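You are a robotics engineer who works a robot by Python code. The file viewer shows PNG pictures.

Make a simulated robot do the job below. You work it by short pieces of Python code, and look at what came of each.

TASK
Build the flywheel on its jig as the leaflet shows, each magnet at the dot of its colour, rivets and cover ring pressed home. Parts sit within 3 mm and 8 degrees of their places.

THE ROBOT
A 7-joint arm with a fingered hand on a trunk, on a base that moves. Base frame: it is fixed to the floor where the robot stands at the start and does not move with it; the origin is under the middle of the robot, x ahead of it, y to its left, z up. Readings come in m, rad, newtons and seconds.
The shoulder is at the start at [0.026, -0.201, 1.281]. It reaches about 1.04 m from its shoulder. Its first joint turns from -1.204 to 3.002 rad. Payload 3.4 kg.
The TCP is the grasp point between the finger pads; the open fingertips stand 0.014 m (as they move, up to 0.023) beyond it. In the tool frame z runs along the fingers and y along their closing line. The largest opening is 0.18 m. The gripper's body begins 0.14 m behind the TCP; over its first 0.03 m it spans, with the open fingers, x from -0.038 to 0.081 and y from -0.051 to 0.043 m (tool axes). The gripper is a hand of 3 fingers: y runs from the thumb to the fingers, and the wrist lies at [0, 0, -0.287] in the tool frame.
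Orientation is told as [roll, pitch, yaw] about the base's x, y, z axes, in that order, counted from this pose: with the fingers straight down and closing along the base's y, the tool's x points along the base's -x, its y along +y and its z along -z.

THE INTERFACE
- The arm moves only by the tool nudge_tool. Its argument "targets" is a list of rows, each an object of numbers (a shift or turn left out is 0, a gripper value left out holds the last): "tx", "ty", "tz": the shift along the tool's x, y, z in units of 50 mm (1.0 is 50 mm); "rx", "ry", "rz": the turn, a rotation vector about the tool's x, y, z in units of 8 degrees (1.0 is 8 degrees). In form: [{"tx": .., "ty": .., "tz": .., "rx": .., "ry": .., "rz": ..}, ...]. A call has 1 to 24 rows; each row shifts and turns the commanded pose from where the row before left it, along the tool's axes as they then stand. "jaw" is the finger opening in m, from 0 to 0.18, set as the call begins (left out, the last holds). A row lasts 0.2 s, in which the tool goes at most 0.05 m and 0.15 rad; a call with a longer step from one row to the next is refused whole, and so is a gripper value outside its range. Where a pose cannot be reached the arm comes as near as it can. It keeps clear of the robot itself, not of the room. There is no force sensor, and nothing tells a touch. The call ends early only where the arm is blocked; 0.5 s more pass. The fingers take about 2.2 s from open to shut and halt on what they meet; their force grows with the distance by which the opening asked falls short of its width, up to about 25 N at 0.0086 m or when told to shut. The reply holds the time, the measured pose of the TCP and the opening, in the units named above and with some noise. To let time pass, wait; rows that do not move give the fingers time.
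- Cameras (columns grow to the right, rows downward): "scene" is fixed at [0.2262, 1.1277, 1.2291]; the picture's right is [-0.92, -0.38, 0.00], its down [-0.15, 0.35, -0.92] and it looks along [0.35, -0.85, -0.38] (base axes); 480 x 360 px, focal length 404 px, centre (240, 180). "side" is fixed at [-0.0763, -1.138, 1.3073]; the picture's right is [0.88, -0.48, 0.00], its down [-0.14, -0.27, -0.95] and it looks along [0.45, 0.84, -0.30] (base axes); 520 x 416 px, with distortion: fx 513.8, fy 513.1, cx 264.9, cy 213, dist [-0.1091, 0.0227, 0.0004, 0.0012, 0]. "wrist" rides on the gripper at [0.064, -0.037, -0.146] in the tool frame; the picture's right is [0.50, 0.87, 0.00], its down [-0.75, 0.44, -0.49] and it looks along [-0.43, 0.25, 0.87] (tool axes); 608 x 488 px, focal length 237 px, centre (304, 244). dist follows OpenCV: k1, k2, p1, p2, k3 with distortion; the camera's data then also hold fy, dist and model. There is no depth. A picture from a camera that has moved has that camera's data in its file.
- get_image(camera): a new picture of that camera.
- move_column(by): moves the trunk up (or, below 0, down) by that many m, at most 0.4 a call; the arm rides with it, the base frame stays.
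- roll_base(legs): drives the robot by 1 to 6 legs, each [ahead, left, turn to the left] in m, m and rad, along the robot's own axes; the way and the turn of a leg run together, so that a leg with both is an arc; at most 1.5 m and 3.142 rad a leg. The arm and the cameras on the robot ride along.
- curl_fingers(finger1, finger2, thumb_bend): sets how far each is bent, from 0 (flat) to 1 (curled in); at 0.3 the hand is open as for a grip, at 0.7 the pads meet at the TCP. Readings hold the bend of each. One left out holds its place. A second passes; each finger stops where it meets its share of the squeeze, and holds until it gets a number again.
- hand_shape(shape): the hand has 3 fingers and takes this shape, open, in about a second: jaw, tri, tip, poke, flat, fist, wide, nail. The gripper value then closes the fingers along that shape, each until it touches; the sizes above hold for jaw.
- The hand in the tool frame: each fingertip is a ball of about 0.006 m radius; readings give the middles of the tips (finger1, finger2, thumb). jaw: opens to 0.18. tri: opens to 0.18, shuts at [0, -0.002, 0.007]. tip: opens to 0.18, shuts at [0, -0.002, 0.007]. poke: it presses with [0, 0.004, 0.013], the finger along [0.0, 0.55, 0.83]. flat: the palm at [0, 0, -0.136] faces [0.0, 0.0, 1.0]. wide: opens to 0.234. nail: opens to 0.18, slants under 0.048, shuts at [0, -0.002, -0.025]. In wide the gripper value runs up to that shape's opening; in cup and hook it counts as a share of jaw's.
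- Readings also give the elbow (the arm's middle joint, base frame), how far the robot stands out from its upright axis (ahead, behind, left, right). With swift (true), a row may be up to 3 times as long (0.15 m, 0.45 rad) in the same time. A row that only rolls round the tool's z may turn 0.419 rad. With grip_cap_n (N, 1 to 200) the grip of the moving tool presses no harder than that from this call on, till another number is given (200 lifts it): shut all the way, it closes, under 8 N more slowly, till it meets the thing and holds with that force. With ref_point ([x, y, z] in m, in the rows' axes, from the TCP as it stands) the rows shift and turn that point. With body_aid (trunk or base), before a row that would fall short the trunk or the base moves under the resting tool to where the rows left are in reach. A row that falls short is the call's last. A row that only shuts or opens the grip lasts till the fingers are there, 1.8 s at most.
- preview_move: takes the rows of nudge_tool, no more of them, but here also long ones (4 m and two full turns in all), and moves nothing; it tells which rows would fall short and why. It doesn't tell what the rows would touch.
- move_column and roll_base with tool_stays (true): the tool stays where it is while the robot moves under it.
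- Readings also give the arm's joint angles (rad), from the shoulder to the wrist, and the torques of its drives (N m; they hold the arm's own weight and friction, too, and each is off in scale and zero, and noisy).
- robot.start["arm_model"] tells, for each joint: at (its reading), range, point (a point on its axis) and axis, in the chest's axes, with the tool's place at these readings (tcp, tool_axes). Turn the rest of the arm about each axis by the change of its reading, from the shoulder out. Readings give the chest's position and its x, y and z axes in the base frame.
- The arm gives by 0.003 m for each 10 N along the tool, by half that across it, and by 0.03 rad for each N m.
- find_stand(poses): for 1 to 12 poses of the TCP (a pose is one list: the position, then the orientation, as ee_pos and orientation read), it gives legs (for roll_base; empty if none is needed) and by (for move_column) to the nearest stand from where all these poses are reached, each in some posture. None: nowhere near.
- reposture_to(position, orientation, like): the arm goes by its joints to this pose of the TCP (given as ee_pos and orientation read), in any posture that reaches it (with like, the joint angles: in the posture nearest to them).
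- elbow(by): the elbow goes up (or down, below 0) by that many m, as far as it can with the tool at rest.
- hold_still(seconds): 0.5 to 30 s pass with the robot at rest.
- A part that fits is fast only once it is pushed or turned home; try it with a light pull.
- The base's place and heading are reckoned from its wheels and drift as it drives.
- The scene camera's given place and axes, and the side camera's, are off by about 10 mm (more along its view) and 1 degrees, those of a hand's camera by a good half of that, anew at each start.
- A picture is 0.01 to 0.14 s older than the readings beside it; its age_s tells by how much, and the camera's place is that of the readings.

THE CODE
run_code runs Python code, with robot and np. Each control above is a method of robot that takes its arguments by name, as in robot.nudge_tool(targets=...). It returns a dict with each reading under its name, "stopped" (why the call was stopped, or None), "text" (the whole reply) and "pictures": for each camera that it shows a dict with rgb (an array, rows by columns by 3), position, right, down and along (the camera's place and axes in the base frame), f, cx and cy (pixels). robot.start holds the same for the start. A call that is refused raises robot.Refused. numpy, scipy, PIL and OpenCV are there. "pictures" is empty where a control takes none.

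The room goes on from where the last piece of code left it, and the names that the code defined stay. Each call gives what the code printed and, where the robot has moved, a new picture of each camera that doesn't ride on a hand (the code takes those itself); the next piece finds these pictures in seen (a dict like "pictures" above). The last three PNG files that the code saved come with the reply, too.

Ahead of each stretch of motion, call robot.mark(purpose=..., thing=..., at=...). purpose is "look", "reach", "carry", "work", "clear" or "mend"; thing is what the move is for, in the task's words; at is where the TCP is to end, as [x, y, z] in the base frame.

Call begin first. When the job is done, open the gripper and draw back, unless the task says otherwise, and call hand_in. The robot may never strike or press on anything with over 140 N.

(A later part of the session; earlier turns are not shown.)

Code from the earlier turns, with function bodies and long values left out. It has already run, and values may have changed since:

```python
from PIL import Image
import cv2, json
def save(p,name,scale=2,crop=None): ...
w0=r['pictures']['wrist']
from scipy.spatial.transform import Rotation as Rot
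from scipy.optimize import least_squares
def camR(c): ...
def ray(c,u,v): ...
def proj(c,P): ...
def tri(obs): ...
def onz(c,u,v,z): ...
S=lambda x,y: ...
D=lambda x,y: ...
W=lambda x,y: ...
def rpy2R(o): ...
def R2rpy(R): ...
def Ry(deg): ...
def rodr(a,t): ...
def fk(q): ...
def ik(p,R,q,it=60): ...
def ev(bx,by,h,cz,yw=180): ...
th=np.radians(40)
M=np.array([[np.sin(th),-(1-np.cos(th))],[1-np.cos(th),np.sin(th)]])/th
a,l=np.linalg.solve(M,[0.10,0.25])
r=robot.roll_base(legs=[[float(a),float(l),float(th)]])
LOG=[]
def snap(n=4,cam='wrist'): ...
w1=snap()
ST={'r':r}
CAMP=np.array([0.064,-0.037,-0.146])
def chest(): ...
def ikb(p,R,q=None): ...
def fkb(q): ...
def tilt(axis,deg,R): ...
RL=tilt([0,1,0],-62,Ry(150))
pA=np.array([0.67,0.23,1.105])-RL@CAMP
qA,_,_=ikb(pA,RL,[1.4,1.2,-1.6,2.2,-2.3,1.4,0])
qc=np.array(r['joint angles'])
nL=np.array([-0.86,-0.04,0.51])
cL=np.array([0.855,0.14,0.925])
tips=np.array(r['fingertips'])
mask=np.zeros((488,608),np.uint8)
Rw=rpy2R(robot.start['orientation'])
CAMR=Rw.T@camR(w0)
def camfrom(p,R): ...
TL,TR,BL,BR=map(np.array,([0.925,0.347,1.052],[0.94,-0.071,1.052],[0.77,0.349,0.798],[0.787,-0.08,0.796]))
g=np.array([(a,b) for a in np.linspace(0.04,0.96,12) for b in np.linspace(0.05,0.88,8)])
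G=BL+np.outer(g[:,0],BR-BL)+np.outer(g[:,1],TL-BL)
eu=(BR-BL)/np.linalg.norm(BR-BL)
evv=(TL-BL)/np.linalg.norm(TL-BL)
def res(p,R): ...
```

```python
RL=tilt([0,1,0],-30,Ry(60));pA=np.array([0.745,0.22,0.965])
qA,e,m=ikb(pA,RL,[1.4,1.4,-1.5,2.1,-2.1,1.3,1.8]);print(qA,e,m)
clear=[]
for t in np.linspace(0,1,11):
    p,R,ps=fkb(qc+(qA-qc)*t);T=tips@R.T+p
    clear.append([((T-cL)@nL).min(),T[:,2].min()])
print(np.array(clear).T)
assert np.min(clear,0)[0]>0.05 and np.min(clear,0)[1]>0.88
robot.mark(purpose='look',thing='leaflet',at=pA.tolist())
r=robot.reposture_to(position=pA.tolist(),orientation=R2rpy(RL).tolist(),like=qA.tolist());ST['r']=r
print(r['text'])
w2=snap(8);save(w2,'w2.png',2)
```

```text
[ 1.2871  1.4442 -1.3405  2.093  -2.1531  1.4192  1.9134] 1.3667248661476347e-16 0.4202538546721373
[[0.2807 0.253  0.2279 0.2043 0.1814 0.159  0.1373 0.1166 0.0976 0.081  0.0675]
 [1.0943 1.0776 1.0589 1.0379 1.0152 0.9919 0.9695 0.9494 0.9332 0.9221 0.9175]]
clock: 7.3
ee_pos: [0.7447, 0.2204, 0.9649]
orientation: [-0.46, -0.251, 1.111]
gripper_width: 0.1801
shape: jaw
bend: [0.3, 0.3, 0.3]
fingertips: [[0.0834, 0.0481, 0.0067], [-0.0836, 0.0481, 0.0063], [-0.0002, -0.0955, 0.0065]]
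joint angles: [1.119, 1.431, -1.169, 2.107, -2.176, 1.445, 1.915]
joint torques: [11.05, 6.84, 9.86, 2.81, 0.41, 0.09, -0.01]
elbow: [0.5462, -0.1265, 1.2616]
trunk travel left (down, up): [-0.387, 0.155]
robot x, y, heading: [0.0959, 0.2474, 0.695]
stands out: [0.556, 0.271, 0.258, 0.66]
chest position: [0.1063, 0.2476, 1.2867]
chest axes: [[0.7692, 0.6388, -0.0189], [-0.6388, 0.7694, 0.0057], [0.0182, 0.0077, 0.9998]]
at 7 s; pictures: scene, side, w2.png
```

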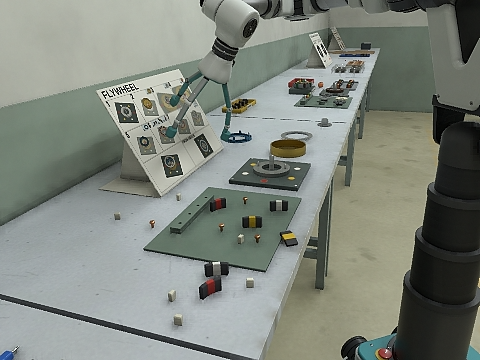

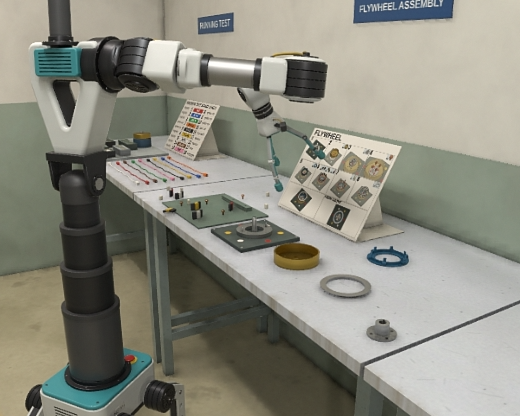

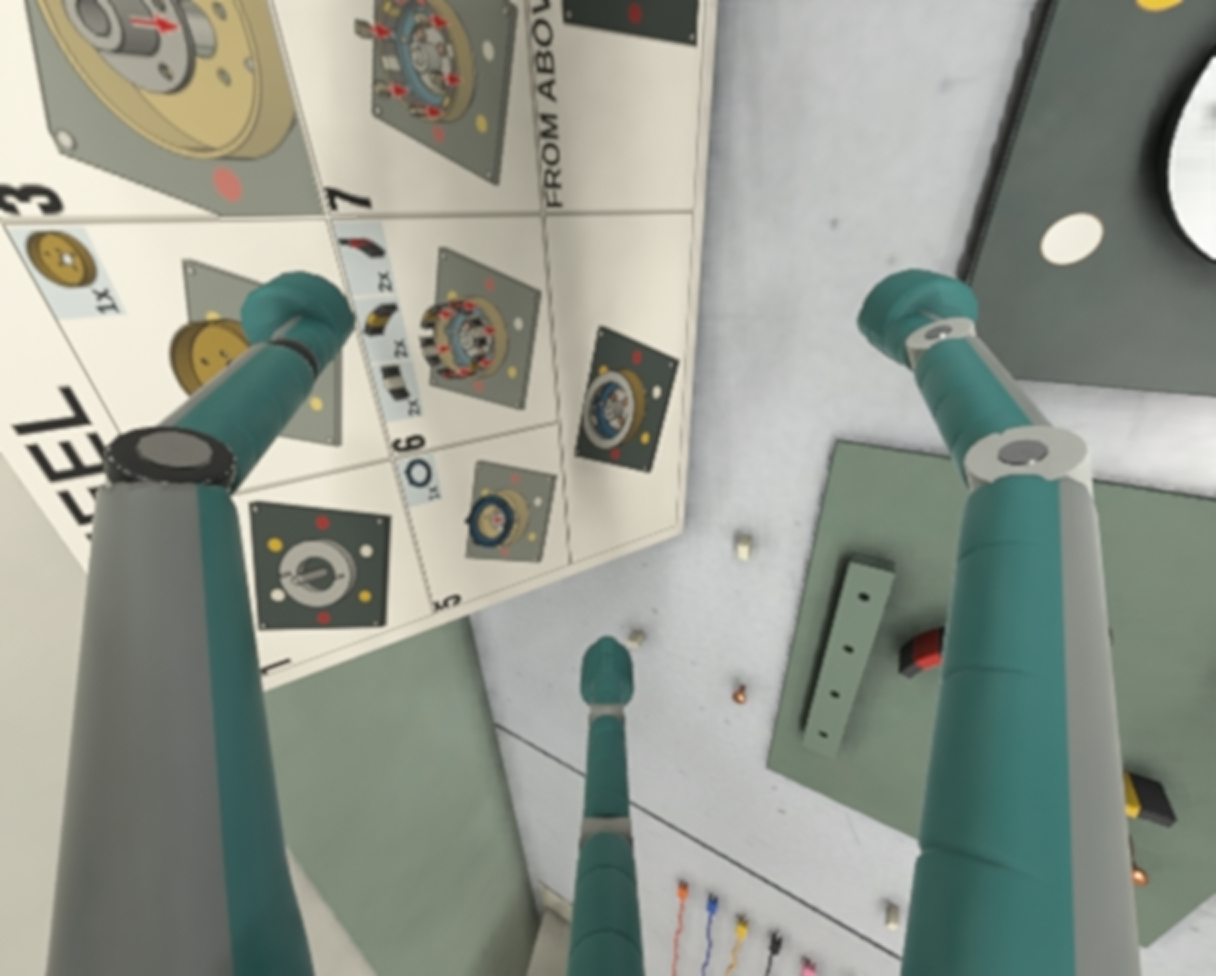

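```python
from scipy.spatial.transform import Slerp
ST['p']=pA.copy();ST['R']=RL.copy()
def meas():
    r=ST['r'];return np.array(r['ee_pos']),rpy2R(r['orientation'])
def mkrows(wps,p=None,R=None):
    """wps: list of (pos,R or None,step[m]) ; straight legs split in rows"""
    p=ST['p'].copy() if p is None else p;R=ST['R'].copy() if R is None else R;rows=[];poses=[]
    for w in wps:
        p1=np.array(w[0],float);R1=R if (len(w)<2 or w[1] is None) else w[1];st=w[2] if len(w)>2 else 0.045
        rv=Rot.from_matrix(R.T@R1).as_rotvec()
        n=max(1,int(np.ceil(max(np.linalg.norm(p1-p)/st,np.linalg.norm(rv)/0.145)-1e-9)))
        ps,Rs=p.copy(),R.copy()
        for i in range(1,n+1):
            pn=ps+(p1-ps)*i/n;Rn=Rs@Rot.from_rotvec(rv*i/n).as_matrix()
            t=R.T@(pn-p)/0.05;w_=Rot.from_matrix(R.T@Rn).as_rotvec()/np.radians(8)
            rows.append(dict(tx=float(t[0]),ty=float(t[1]),tz=float(t[2]),rx=float(w_[0]),ry=float(w_[1]),rz=float(w_[2])));p,R=pn,Rn;poses.append((p.copy(),R.copy()))
    return rows,poses
def report(r):
    p,R=meas()
    print('t',r['clock'],'pos',p,'err mm',((p-ST['p'])*1000).round(1),'rot err deg',np.degrees(Rot.from_matrix(R@ST['R'].T).as_rotvec()).round(2),'w',r['gripper_width'],'q',np.round(r['joint angles'],2),'stopped',r['stopped'])
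def go(wps,jaw=None,cap=None,pad=0,quiet=False,**kw):
    rows,poses=mkrows(wps)
    for i in range(pad): rows.append(dict(tx=0.));poses.append(poses[-1] if poses else (ST['p'],ST['R']))
    k=0
    while k<len(rows):
        a=dict(targets=rows[k:k+24],**kw)
        if jaw is not None and k==0:a['jaw']=float(jaw)
        if cap is not None and k==0:a['grip_cap_n']=cap
        r=robot.nudge_tool(**a);ST['r']=r;k=min(k+24,len(rows));ST['p'],ST['R']=poses[k-1]
        LOG.append({kk:vv for kk,vv in r.items() if kk!='pictures'})
        if r['stopped']:
            print(r['text']);report(r);raise RuntimeError('stopped: '+str(r['stopped']))
    if not quiet:report(r)
    return r
def rect(c,o,eu,ev,w,h,pp):
    a,b=np.meshgrid(np.arange(int(w*pp))/pp,np.arange(int(h*pp))/pp)
    P=o+a.reshape(-1,1)*eu+b.reshape(-1,1)*ev;uv=proj(c,P).astype(np.float32).reshape(a.shape+(2,))
    return np.clip(cv2.remap(c['rgb'].astype(np.float32),uv[...,0]-0.5,uv[...,1]-0.5,cv2.INTER_CUBIC),0,255).astype(np.uint8)
pB=np.array([0.755,0.02,0.965])
robot.mark(purpose='look',thing='leaflet',at=pB.tolist())
r=go([(pB,None)]);print(r['text'])
w3=snap(8);save(w3,'w3.png',2)
Image.fromarray(rect(w2,TL+evv*0.01-eu*0.02,eu,-evv,0.3,0.33,4000)).save('L2.png')
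Image.fromarray(rect(w3,TL+evv*0.01+eu*0.13,eu,-evv,0.33,0.33,4000)).save('L3.png')
```

```text
t 9.6 pos [0.7519 0.0195 0.9653] err mm [-3.1 -0.5  0.3] rot err deg [0.11 0.17 0.27] w 0.1801 q [ 1.04  1.97 -1.31  2.09 -1.99  0.93  1.57] stopped None
clock: 9.6
ee_pos: [0.7519, 0.0195, 0.9653]
orientation: [-0.46, -0.253, 1.111]
gripper_width: 0.1801
shape: jaw
bend: [0.3, 0.3, 0.3]
fingertips: [[0.0834, 0.0481, 0.0067], [-0.0836, 0.0481, 0.0063], [-0.0002, -0.0955, 0.0065]]
joint angles: [1.04, 1.97, -1.314, 2.086, -1.993, 0.934, 1.573]
joint torques: [1.64, 9.48, 9.56, 0.78, 0.31, -0.04, -0.02]
elbow: [0.399, -0.2321, 1.359]
joints allow a turn about the tool's z of: [1.571, -6.109]
trunk travel left (down, up): [-0.393, 0.149]
robot x, y, heading: [0.0959, 0.2474, 0.695]
stands out: [0.434, 0.271, 0.258, 0.692]
chest position: [0.1065, 0.2468, 1.2867]
chest axes: [[0.7693, 0.6387, -0.0174], [-0.6387, 0.7694, 0.0063], [0.0174, 0.0063, 0.9998]]
at 10 s; pictures: scene, side, w3.png, L2.png, L3.png
```

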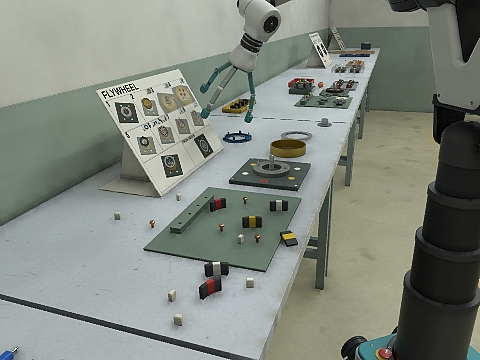

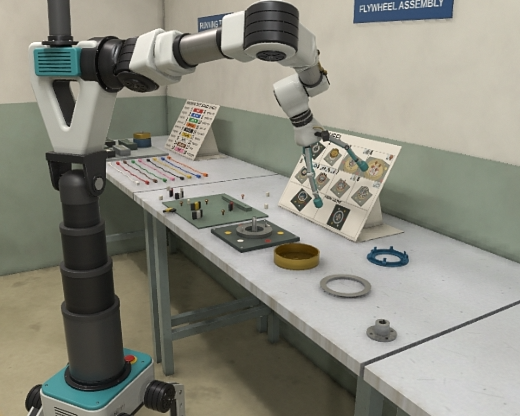

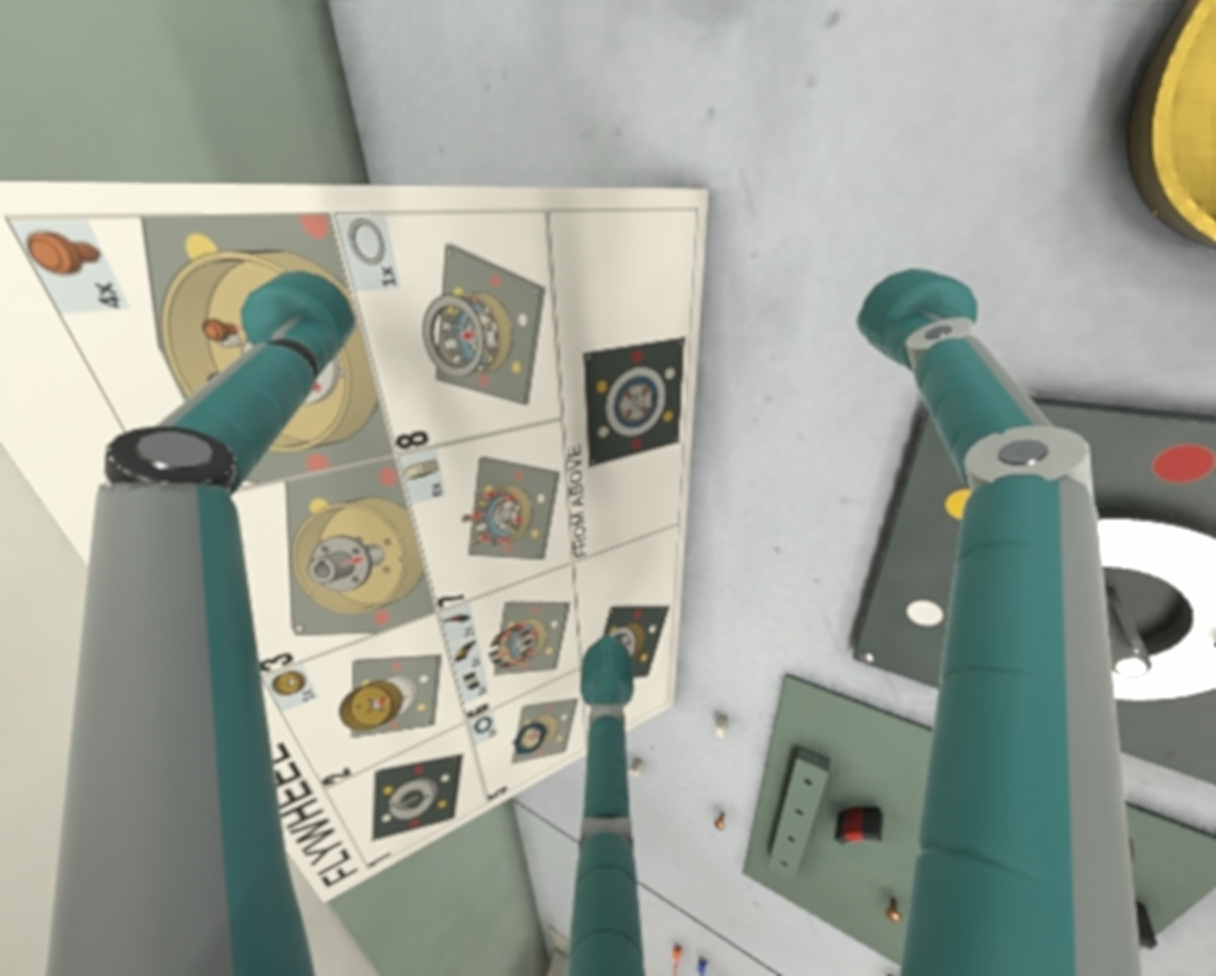

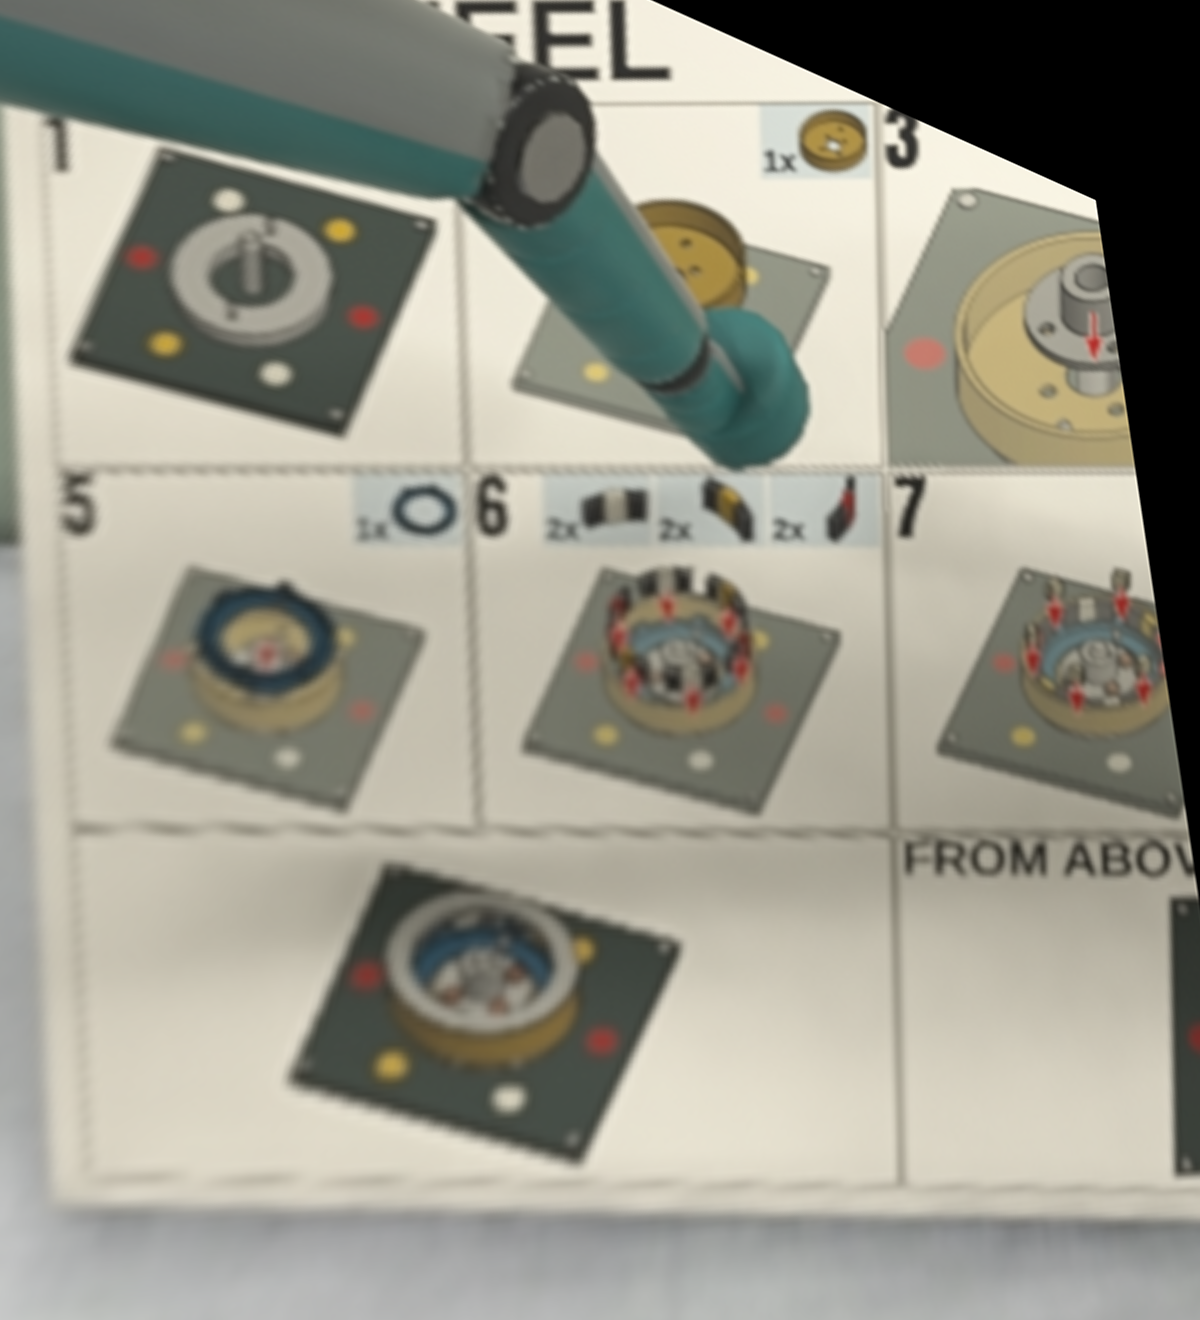

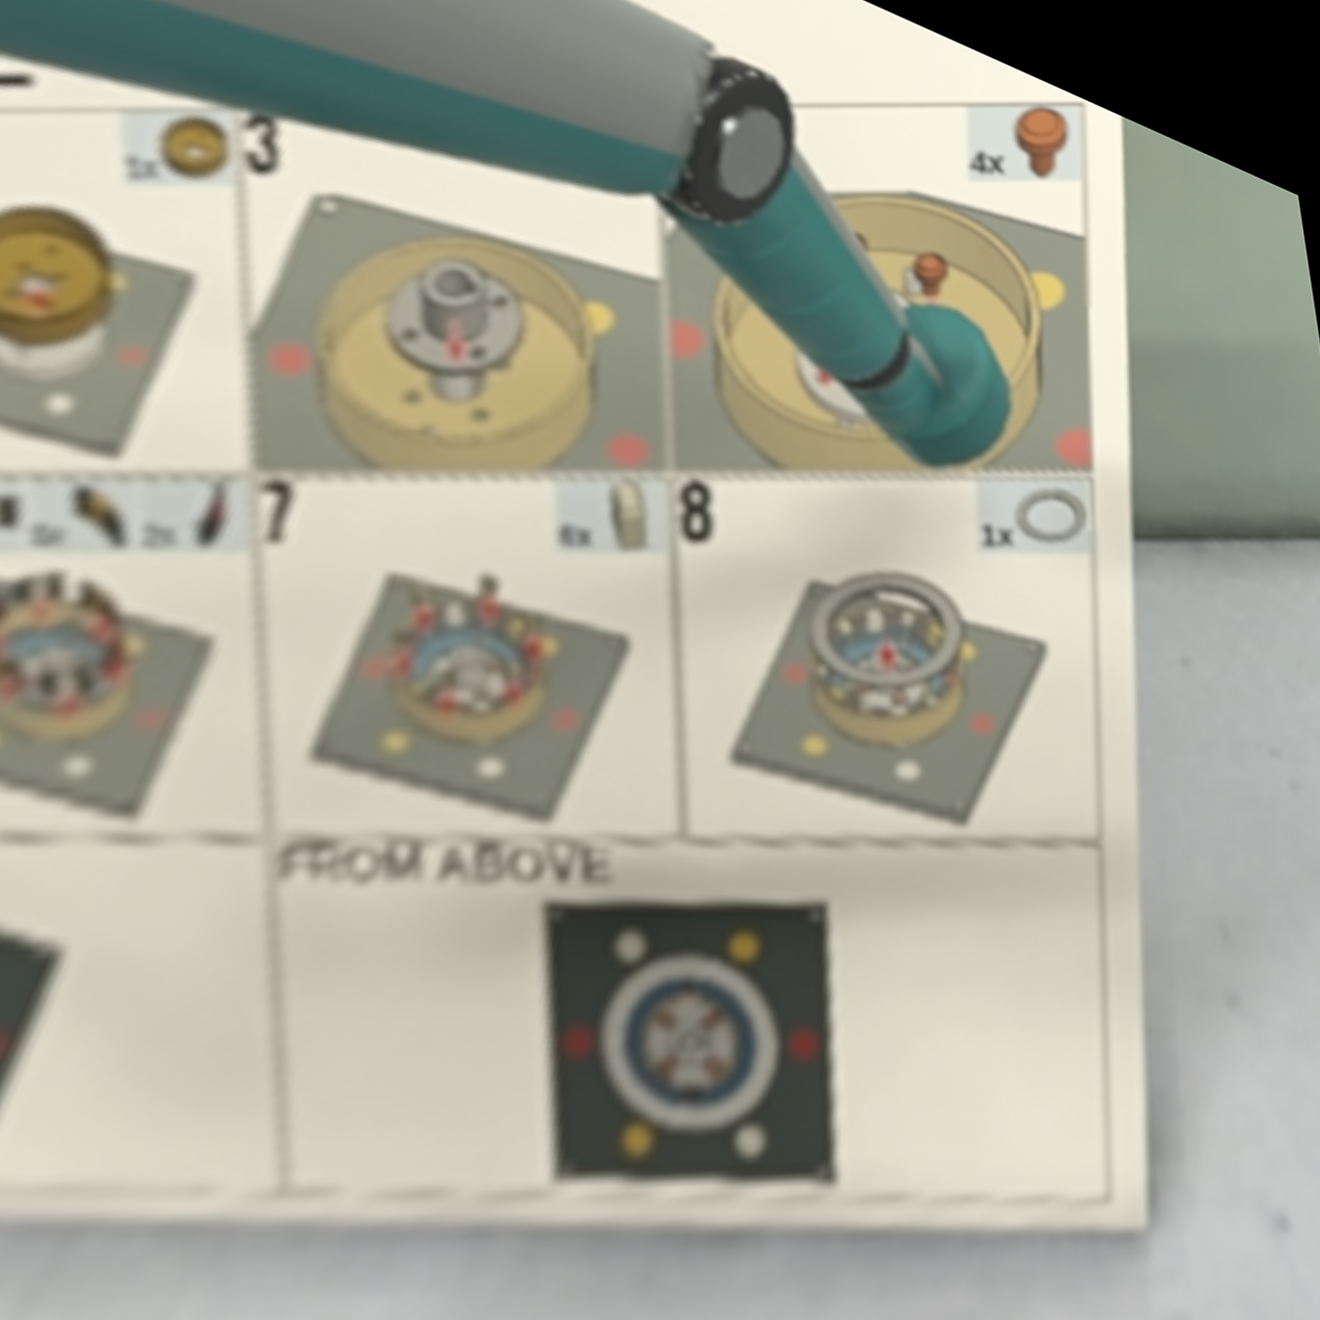

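```python
def toolfrom(c):
    Rt=camR(c)@CAMR.T;return c['position']-Rt@CAMP,Rt
print(toolfrom(w2)[0],toolfrom(w3)[0],toolfrom(w1)[0],toolfrom(w0)[0])
robot.mark(purpose='reach',thing='cup',at=[0.567,-0.105,0.815])
r=go([([0.57,-0.07,0.93],Ry(60),0.04)])
w4=snap(8);save(w4,'w4.png',2);print(toolfrom(w4)[0])
Image.fromarray(rect(w4,np.array([0.70,0.22,0.80]),np.array([0,-1,0]),np.array([-1,0,0]),0.42,0.26,3200)).save('t4.png')
```

```text
[0.7467 0.2212 0.9644] [0.7531 0.0208 0.9651] [0.5728 0.2484 1.098 ] [ 0.3649 -0.3073  1.0985]
t 11.4 pos [ 0.5706 -0.0718  0.9304] err mm [ 0.6 -1.8  0.4] rot err deg [ 0.17 -0.16  0.16] w 0.1801 q [ 0.97  2.24 -1.51  2.08 -1.44  1.01  1.03] stopped None
[ 0.5723 -0.0719  0.9299]
at 11 s; pictures: scene, side, w4.png, t4.png
```

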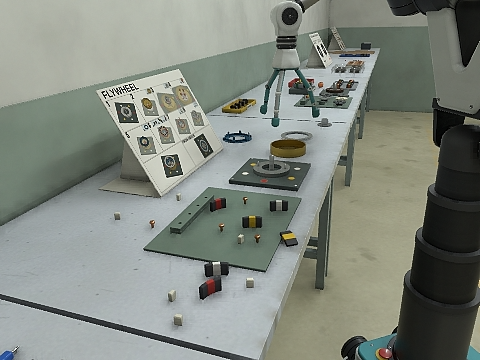

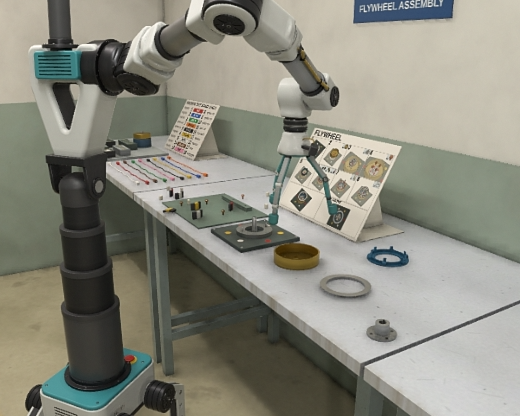

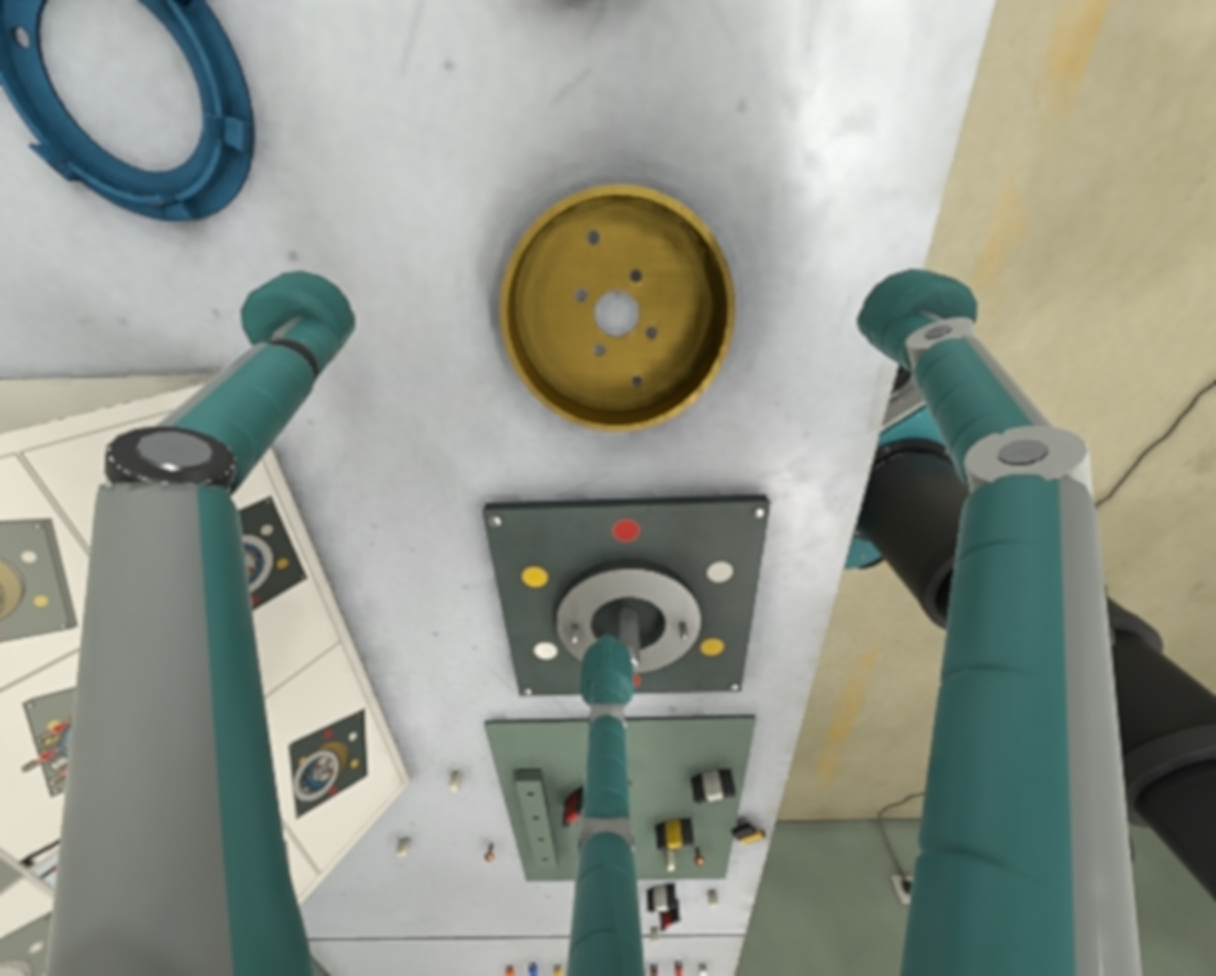

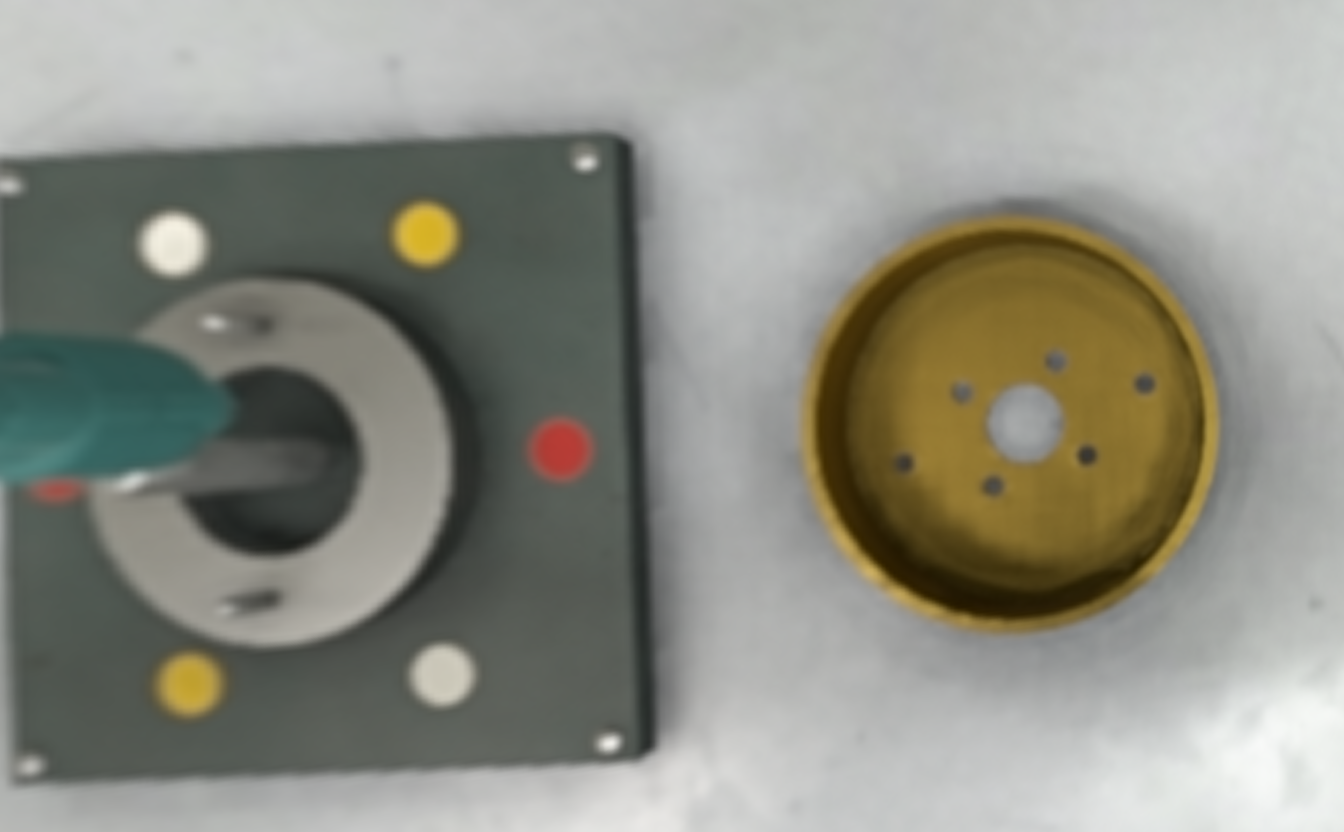

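```python
def blob(c,u,v,rad):
    im=c['rgb'].astype(float)
    for it in range(3):
        x0,y0=int(u-rad-3),int(v-rad-3);x0=max(x0,0);y0=max(y0,0)
        sub=im[y0:int(v+rad+4),x0:int(u+rad+4)];yy,xx=np.mgrid[:sub.shape[0],:sub.shape[1]];xx=xx+x0+.5;yy=yy+y0+.5
        d=np.hypot(xx-u,yy-v);bg=np.median(sub[(d>rad)&(d<rad+2)],0);fg=sub[d<max(1.0,rad*0.3)].mean(0)
        w=np.clip((((sub-bg)@(fg-bg))/((fg-bg)@(fg-bg))-0.3)/0.4,0,1)*(d<rad)
        u,v=(w*xx).sum()/w.sum(),(w*yy).sum()/w.sum()
    return u,v
VIEWS={'w0':w0,'w1':w1,'w2':w2,'w3':w3,'w4':w4}
OBS=[]
def add(view,name,x,y,rad=None,sig=None):
    u,v=x/2,y/2
    if rad:u,v=blob(VIEWS[view],u,v,rad)
    if np.hypot(u-x/2,v-y/2)>1.6:print('moved',view,name,u*2,v*2)
    OBS.append((view,name,u,v,sig or (0.2 if rad else 0.6)))
# jig dots: R0 at -y, Yf far, Wf far, R1 at +y, Yn near, Wn near
for v,L in {'w0':[('dR0',777,611,6),('dYf',769,654,6),('dWf',815,672,6),('dR1',872,650,5),('dYn',885,607,6),('dWn',837,585,6),('c_c',679,567,7),('sp1',865,749,None),('sp2',889,798,None),('matFR',840,715,None),('lBL',848,766,None)],
 'w1':[('dYf',458,111,11),('dWf',508,222,10),('dR1',604,236,10),('dYn',666,144,11),('dWn',628,15,11),('sFL',515,295,4),('sNL',714,203,4),('sFR',393,41,5),('rv1',657,395,5),('rv2',696,513,5),('rv3',780,503,5),('rv4',573,567,4),('h1',574,448,3),('h2',591,485,3),('h3',608,519,3),('h4',624,550,3),('matFR',500,371,None),('matNR',762,258,None),('matNL',826,542,None),('matFL',625,605,None),('lBL',465,484,None),('sp1',503,466,5),('sp2',492,583,5)],
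 'w2':[('dWf',1072,239,21),('rv4',740,695,None),('h1',864,597,5),('h2',848,649,5),('h3',835,694,4),('h4',823,734,4),('matFR',836,440,None),('matFL',767,767,None),('lBL',684,531,None),('sp1',743,547,None)],
 'w3':[('dWf',925,613,13),('dR0',1184,464,19),('sFL',869,658,4),('rv4',720,821,None),('h1',808,782,3),('h2',799,812,3),('h3',791,839,3),('h4',784,864,3),('matFR',786,675,None),('matFL',744,872,None),('lBL',672,706,None),('sp1',721,726,None)],
 'w4':[('dR0',626,530,10),('dYf',535,576,10),('dWf',545,651,9),('dYn',712,647,9),('dWn',720,571,10),('sFR',496,521,4),('sNR',760,513,4),('sFL',528,692,3),('sNL',735,687,3),('c_c',617,313,14),('h1',530,794,None),('h2',535,818,None),('matFR',485,721,None),('matNR',756,714,None),('matFL',526,880,None),('lBL',410,784,None),('sp1',455,781,None),('sp2',403,847,None),('rv4',490,854,None)]}.items():
    for n,x,y,rad in L:add(v,n,x,y,rad,1.0 if n[:2] in('sp','rv') else None)
CAL=np.zeros(7)
def corr(c,cal=None,dp=np.zeros(6)):
    cal=CAL if cal is None else cal
    Rc=camR(c);Rt=Rc@CAMR.T;p=c['position']+Rt@cal[:3]+dp[:3]
    Rc=Rot.from_rotvec(dp[3:]).as_matrix()@Rt@Rot.from_rotvec(cal[3:6]).as_matrix()@CAMR
    return dict(c,position=p,right=Rc[:,0],down=Rc[:,1],along=Rc[:,2],f=c['f']*(1+cal[6]))
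DOT={'dR0':-90,'dYf':-30,'dWf':30,'dR1':90,'dYn':150,'dWn':210}
def ba(verbose=True):
    global CAL,JIG,PT,DP
    names=sorted({o[1] for o in OBS if o[1] not in DOT});names=[n for n in names if sum(o[1]==n for o in OBS)>1];vs=list(VIEWS)
    P0=[tri([(corr(VIEWS[o[0]]),o[2],o[3]) for o in OBS if o[1]==n])[0] for n in names]
    x0=np.r_[CAL,0.555,0.107,0.805,0.078,0.04,np.zeros(6*len(vs)),np.ravel(P0)]
    def un(x):
        P=dict(zip(names,x[12+6*len(vs):].reshape(-1,3)));j=x[7:12]
        for n,a in DOT.items():P[n]=np.array([j[0]+j[3]*np.cos(np.radians(a)+j[4]),j[1]+j[3]*np.sin(np.radians(a)+j[4]),j[2]])
        return P,dict(zip(vs,x[12:12+6*len(vs)].reshape(-1,6)))
    def f(x):
        P,dp=un(x);cs={v:corr(VIEWS[v],x[:7],dp[v]) for v in vs};e=[]
        for v,n,u,w,s in OBS:
            if n in P:e+=list((proj(cs[v],P[n])[0]-[u,w])/s)
        for v in vs:e+=list(dp[v]/np.r_[[0.001]*3,[0.003]*3]/([6,6,1,1,1,4] if v=='w0' else 1))
        return np.r_[e,x[:3]/0.005,x[3:6]/0.01,x[6]/0.004]
    s=least_squares(f,x0,x_scale=0.001,loss='soft_l1',f_scale=2.0);x=s.x;CAL=x[:7];JIG=x[7:12];PT,DP=un(x)
    sd=np.sqrt(np.diag(np.linalg.inv(s.jac.T@s.jac)))
    print('cal',CAL,'sd',sd[:7]);print('jig',JIG,'sd',sd[7:12],'rms',np.sqrt(np.mean(s.fun**2)))
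    if verbose:
        for v in vs:print(v,(DP[v]*1000).round(1))
        for n in names:print(n,PT[n])
ba()
```

```text
moved w1 sp2 492.55545006096696 578.9452106736419
moved w4 sFL 528.4736842105264 697.0
moved w4 sNL 735.034451145959 691.6207318053881
cal [ 0.0005 -0.0008  0.0006 -0.0012 -0.0032 -0.0004 -0.0005] sd [0.0031 0.0029 0.0026 0.0026 0.0026 0.0038 0.0032]
jig [0.5571 0.1122 0.8136 0.0759 0.0393] sd [0.0024 0.0037 0.0033 0.0003 0.0038] rms 0.7326057248795435
w0 [ -6.6  -4.1  -0.    0.1  -0.6 -14.3]
w1 [ 0.1 -0.4  0.3 -1.2  0.6 -1.3]
w2 [-0.3 -0.2 -0.3 -2.1 -0.4  1.8]
w3 [ 0.5  0.4 -0.2  0.8 -0.8 -0.5]
w4 [-0.1  0.2  0.2  1.4  1.2  0.5]
c_c [ 0.568  -0.1001  0.8018]
h1 [0.6474 0.348  0.8207]
h2 [0.6456 0.3928 0.8208]
h3 [0.6439 0.4375 0.8208]
h4 [0.642  0.4816 0.8213]
lBL [0.7709 0.3506 0.8094]
matFL [0.672  0.5734 0.8054]
matFR [0.6854 0.2587 0.803 ]
matNR [0.4355 0.2497 0.8005]
rv4 [0.7069 0.4908 0.8116]
sFL [0.639  0.2021 0.8157]
sFR [0.6457 0.0284 0.8145]
sNL [0.4662 0.1959 0.8175]
sp1 [0.7261 0.3485 0.8076]
sp2 [0.803  0.4746 0.8114]
at 11 s; pictures: none, as the robot has not moved
```

```python
OBS=[o for o in OBS if (o[0],o[1]) not in[('w1','sp2'),('w4','sFL'),('w4','sNL')]]
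add('w1','sp2',492,583,None,1.0)
for n,(x4,y4),(x0,y0) in [('cp1',(594,237),(647,563)),('cp2',(637,381),(712,573)),('cr1',(636,275),(660,574)),('cr2',(582,296),(665,556)),('cr3',(599,350),(696,559)),('cr4',(651,333),(693,577))]:
    add('w4',n,x4,y4,5)
ba(False)
def V(n): return corr(VIEWS[n],None,DP[n]) if n in DP else corr(VIEWS[n])
def circ(cx,cy,z,r,n=90):
    a=np.linspace(0,2*np.pi,n);return np.c_[cx+r*np.cos(a),cy+r*np.sin(a),np.full(n,z)]
def ov(c,box,curves=(),pts=(),sc=6,name=None,gain=1.0,gamma=1.0):
    x0,y0,x1,y1=[int(b) for b in box];x0=max(x0,0);y0=max(y0,0)
    im=np.clip(255*(np.clip(c['rgb'][y0:y1,x0:x1].astype(np.float32)*gain,0,255)/255)**gamma,0,255).astype(np.uint8);im=np.ascontiguousarray(cv2.resize(im,None,fx=sc,fy=sc,interpolation=cv2.INTER_CUBIC))
    for C in curves:
        uv=(proj(c,C)-[x0,y0])*sc-0.5;cv2.polylines(im,[(uv*16).astype(np.int32)],False,(255,0,255),1,cv2.LINE_AA,4)
    for P in pts:
        uv=(proj(c,np.array(P))[0]-[x0,y0])*sc;cv2.drawMarker(im,(int(uv[0]),int(uv[1])),(0,255,0),cv2.MARKER_CROSS,10,1)
    if name:Image.fromarray(im).save(name)
    return im
def around(c,P,h): 
    u,v=proj(c,np.array(P))[0];return (u-h,v-h,u+h,v+h)
def hcat(ims,name):
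    H=max(i.shape[0] for i in ims);Image.fromarray(np.hstack([np.pad(i,((0,H-i.shape[0]),(0,4),(0,0))) for i in ims])).save(name)
c4=V('w4')
H={o[1]:onz(c4,o[2],o[3],0.803) for o in OBS if o[0]=='w4' and o[1][:2] in('cp','cr','c_')}
cc=np.mean([H[k] for k in H],0)
for k in H:d=H[k]-cc;print(k,H[k],np.hypot(*d[:2]).round(4),np.degrees(np.arctan2(d[1],d[0])).round(1))
print(cc)
hcat([ov(V('w4'),around(V('w4'),cc,75),[circ(*cc[:2],0.83,0.056),circ(*cc[:2],0.803,0.053)],sc=5),ov(V('w0'),around(V('w0'),cc,37),[circ(*cc[:2],0.83,0.056),circ(*cc[:2],0.803,0.053)],sc=10)],'a.png')
J=JIG[:3]
hcat([ov(V('w1'),(220,0,350,120),sc=6),ov(V('w4'),(265,270,365,350),sc=8)],'b.png')
p,R=meas();T=np.array(r['fingertips'])@R.T+p
hcat([ov(w4,(410,120,540,250),pts=T,sc=5),ov(w4,(270,300,340,430),pts=T,sc=5),ov(w3,(540,250,608,360),sc=6)],'c.png')
```

```text
cal [ 0.0006 -0.0003  0.0005 -0.0009 -0.0033 -0.0005 -0.0003] sd [0.0032 0.0029 0.0026 0.0026 0.0026 0.0038 0.0032]
jig [0.5568 0.1124 0.8137 0.0759 0.0396] sd [0.0024 0.0037 0.0033 0.0003 0.0038] rms 0.3828832622099057
c_c [ 0.5679 -0.1001  0.803 ] 0.0005 -64.0
cp1 [ 0.5801 -0.1368  0.803 ] 0.0392 -71.6
cp2 [ 0.5551 -0.0614  0.803 ] 0.0402 108.2
cr1 [ 0.5579 -0.1191  0.803 ] 0.0218 -116.5
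cr2 [ 0.587  -0.1094  0.803 ] 0.0217 -26.9
cr3 [ 0.5773 -0.0805  0.803 ] 0.0214 63.3
cr4 [ 0.5484 -0.09    0.803 ] 0.0216 153.4
[ 0.5677 -0.0996  0.803 ]
at 11 s; pictures: a.png, b.png, c.png
```

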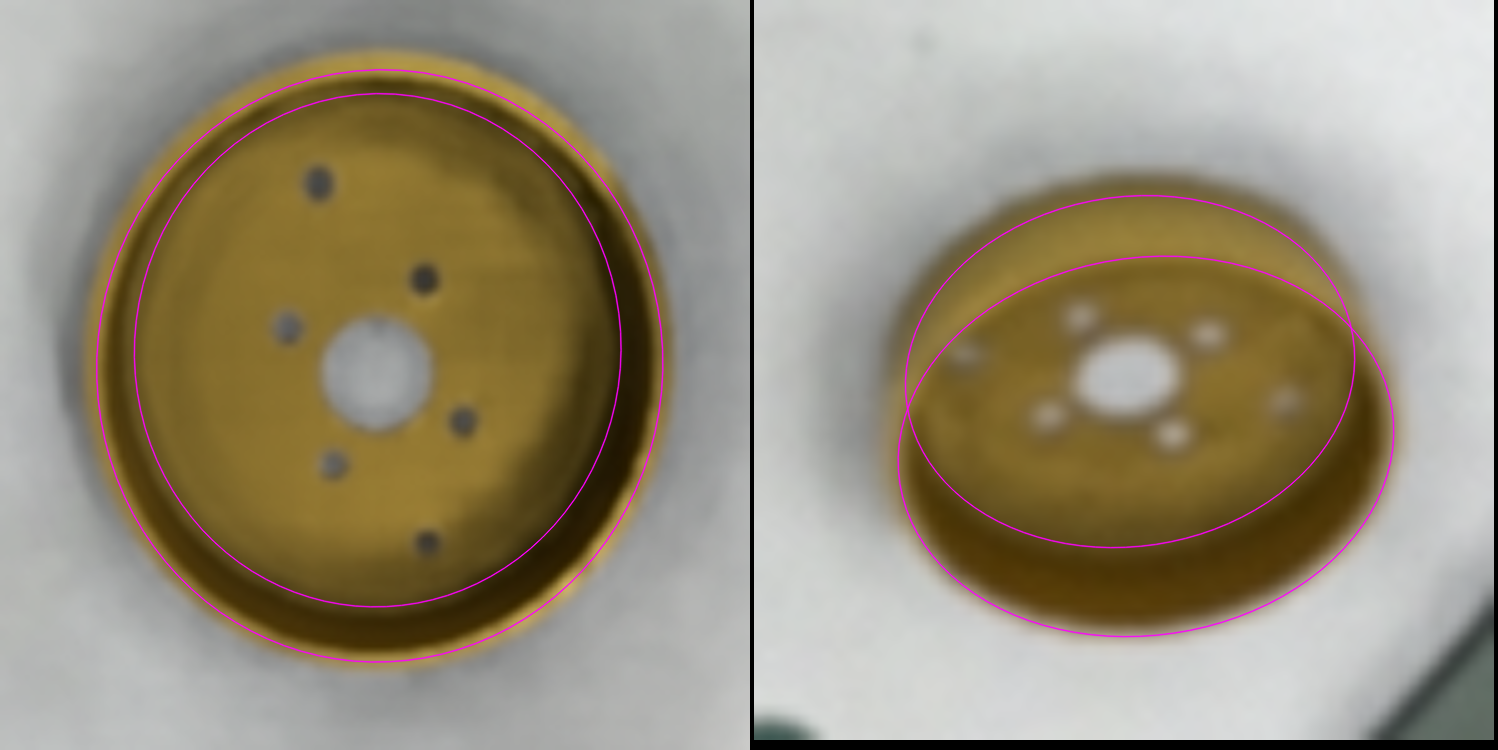

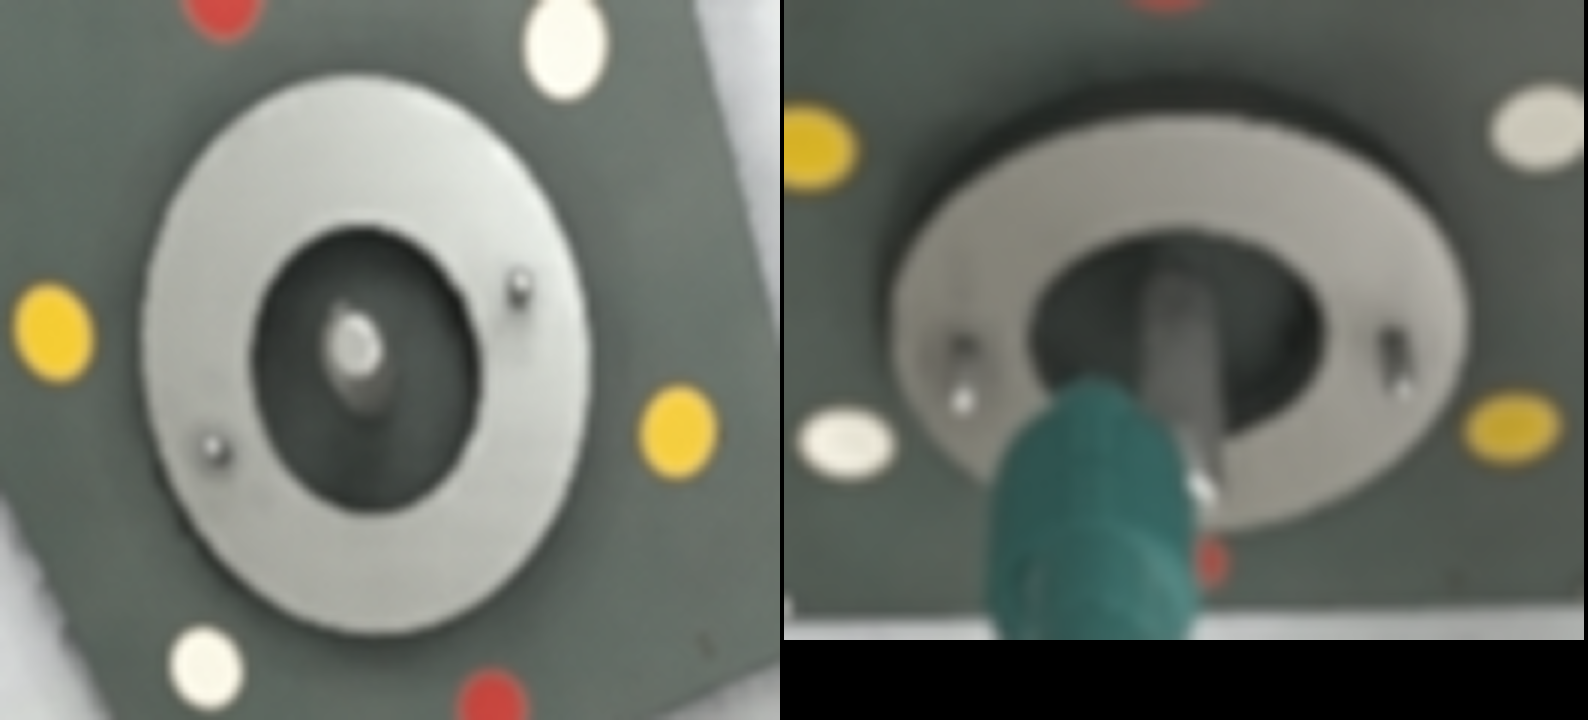

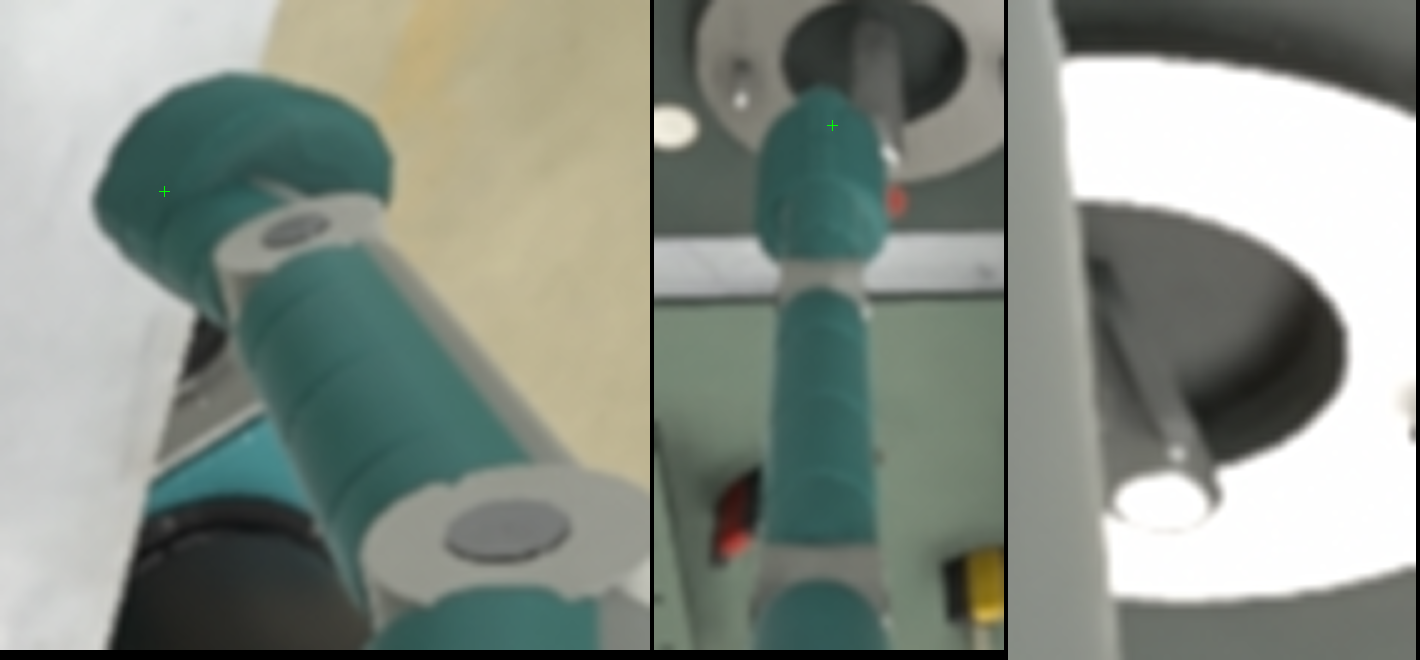

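```python
for n,a,b in [('pinF',(213,448),(962,400)),('pinN',(519,285),(1402,385))]:
    P,e=tri([(V('w1'),220+a[0]/6,a[1]/6),(V('w4'),265+(b[0]-784)/8,270+b[1]/8)]);d=P-JIG[:3];print(n,P,e,np.hypot(*d[:2]),np.degrees(np.arctan2(d[1],d[0])))
print('post',tri([(V('w1'),220+354/6,345/6),(V('w3'),540+(1161-1008)/6,250+500/6)]))
print('ringtop',tri([(V('w1'),220+367/6,370/6),(V('w4'),265+(1177-784)/8,270+335/8)]))
r=go([([0.5677,-0.0996,0.87],None,0.035),([0.5677,-0.0996,0.833],None,0.02)],jaw=0.14)
print(r['fingertips'],r['bend'])
w5=snap(6);VIEWS['w5']=w5;save(w5,'w5.png',2)
```

```text
pinF [0.5955 0.1144 0.8374] [0.0001, 0.0001] 0.038740733332420604 2.9385159535364402
pinN [0.518  0.1111 0.8365] [0.0003, 0.0003] 0.03888940997599348 -178.14015207781267
post (array([0.5567, 0.1122, 0.86  ]), [0.0001, 0.0001])
ringtop (array([0.5567, 0.1114, 0.8245]), [0.0003, 0.0003])
t 12.7 pos [ 0.5679 -0.0994  0.8343] err mm [0.2 0.2 1.3] rot err deg [ 0.07 -0.11  0.16] w 0.1415 q [ 0.97  2.11 -1.76  1.96 -1.53  0.79  1.02] stopped None
[[0.0653, 0.0378, 0.0078], [-0.0649, 0.0377, 0.0083], [0.0005, -0.0746, 0.0077]] [0.4, 0.4, 0.39]
at 13 s; pictures: scene, side, w5.png
```

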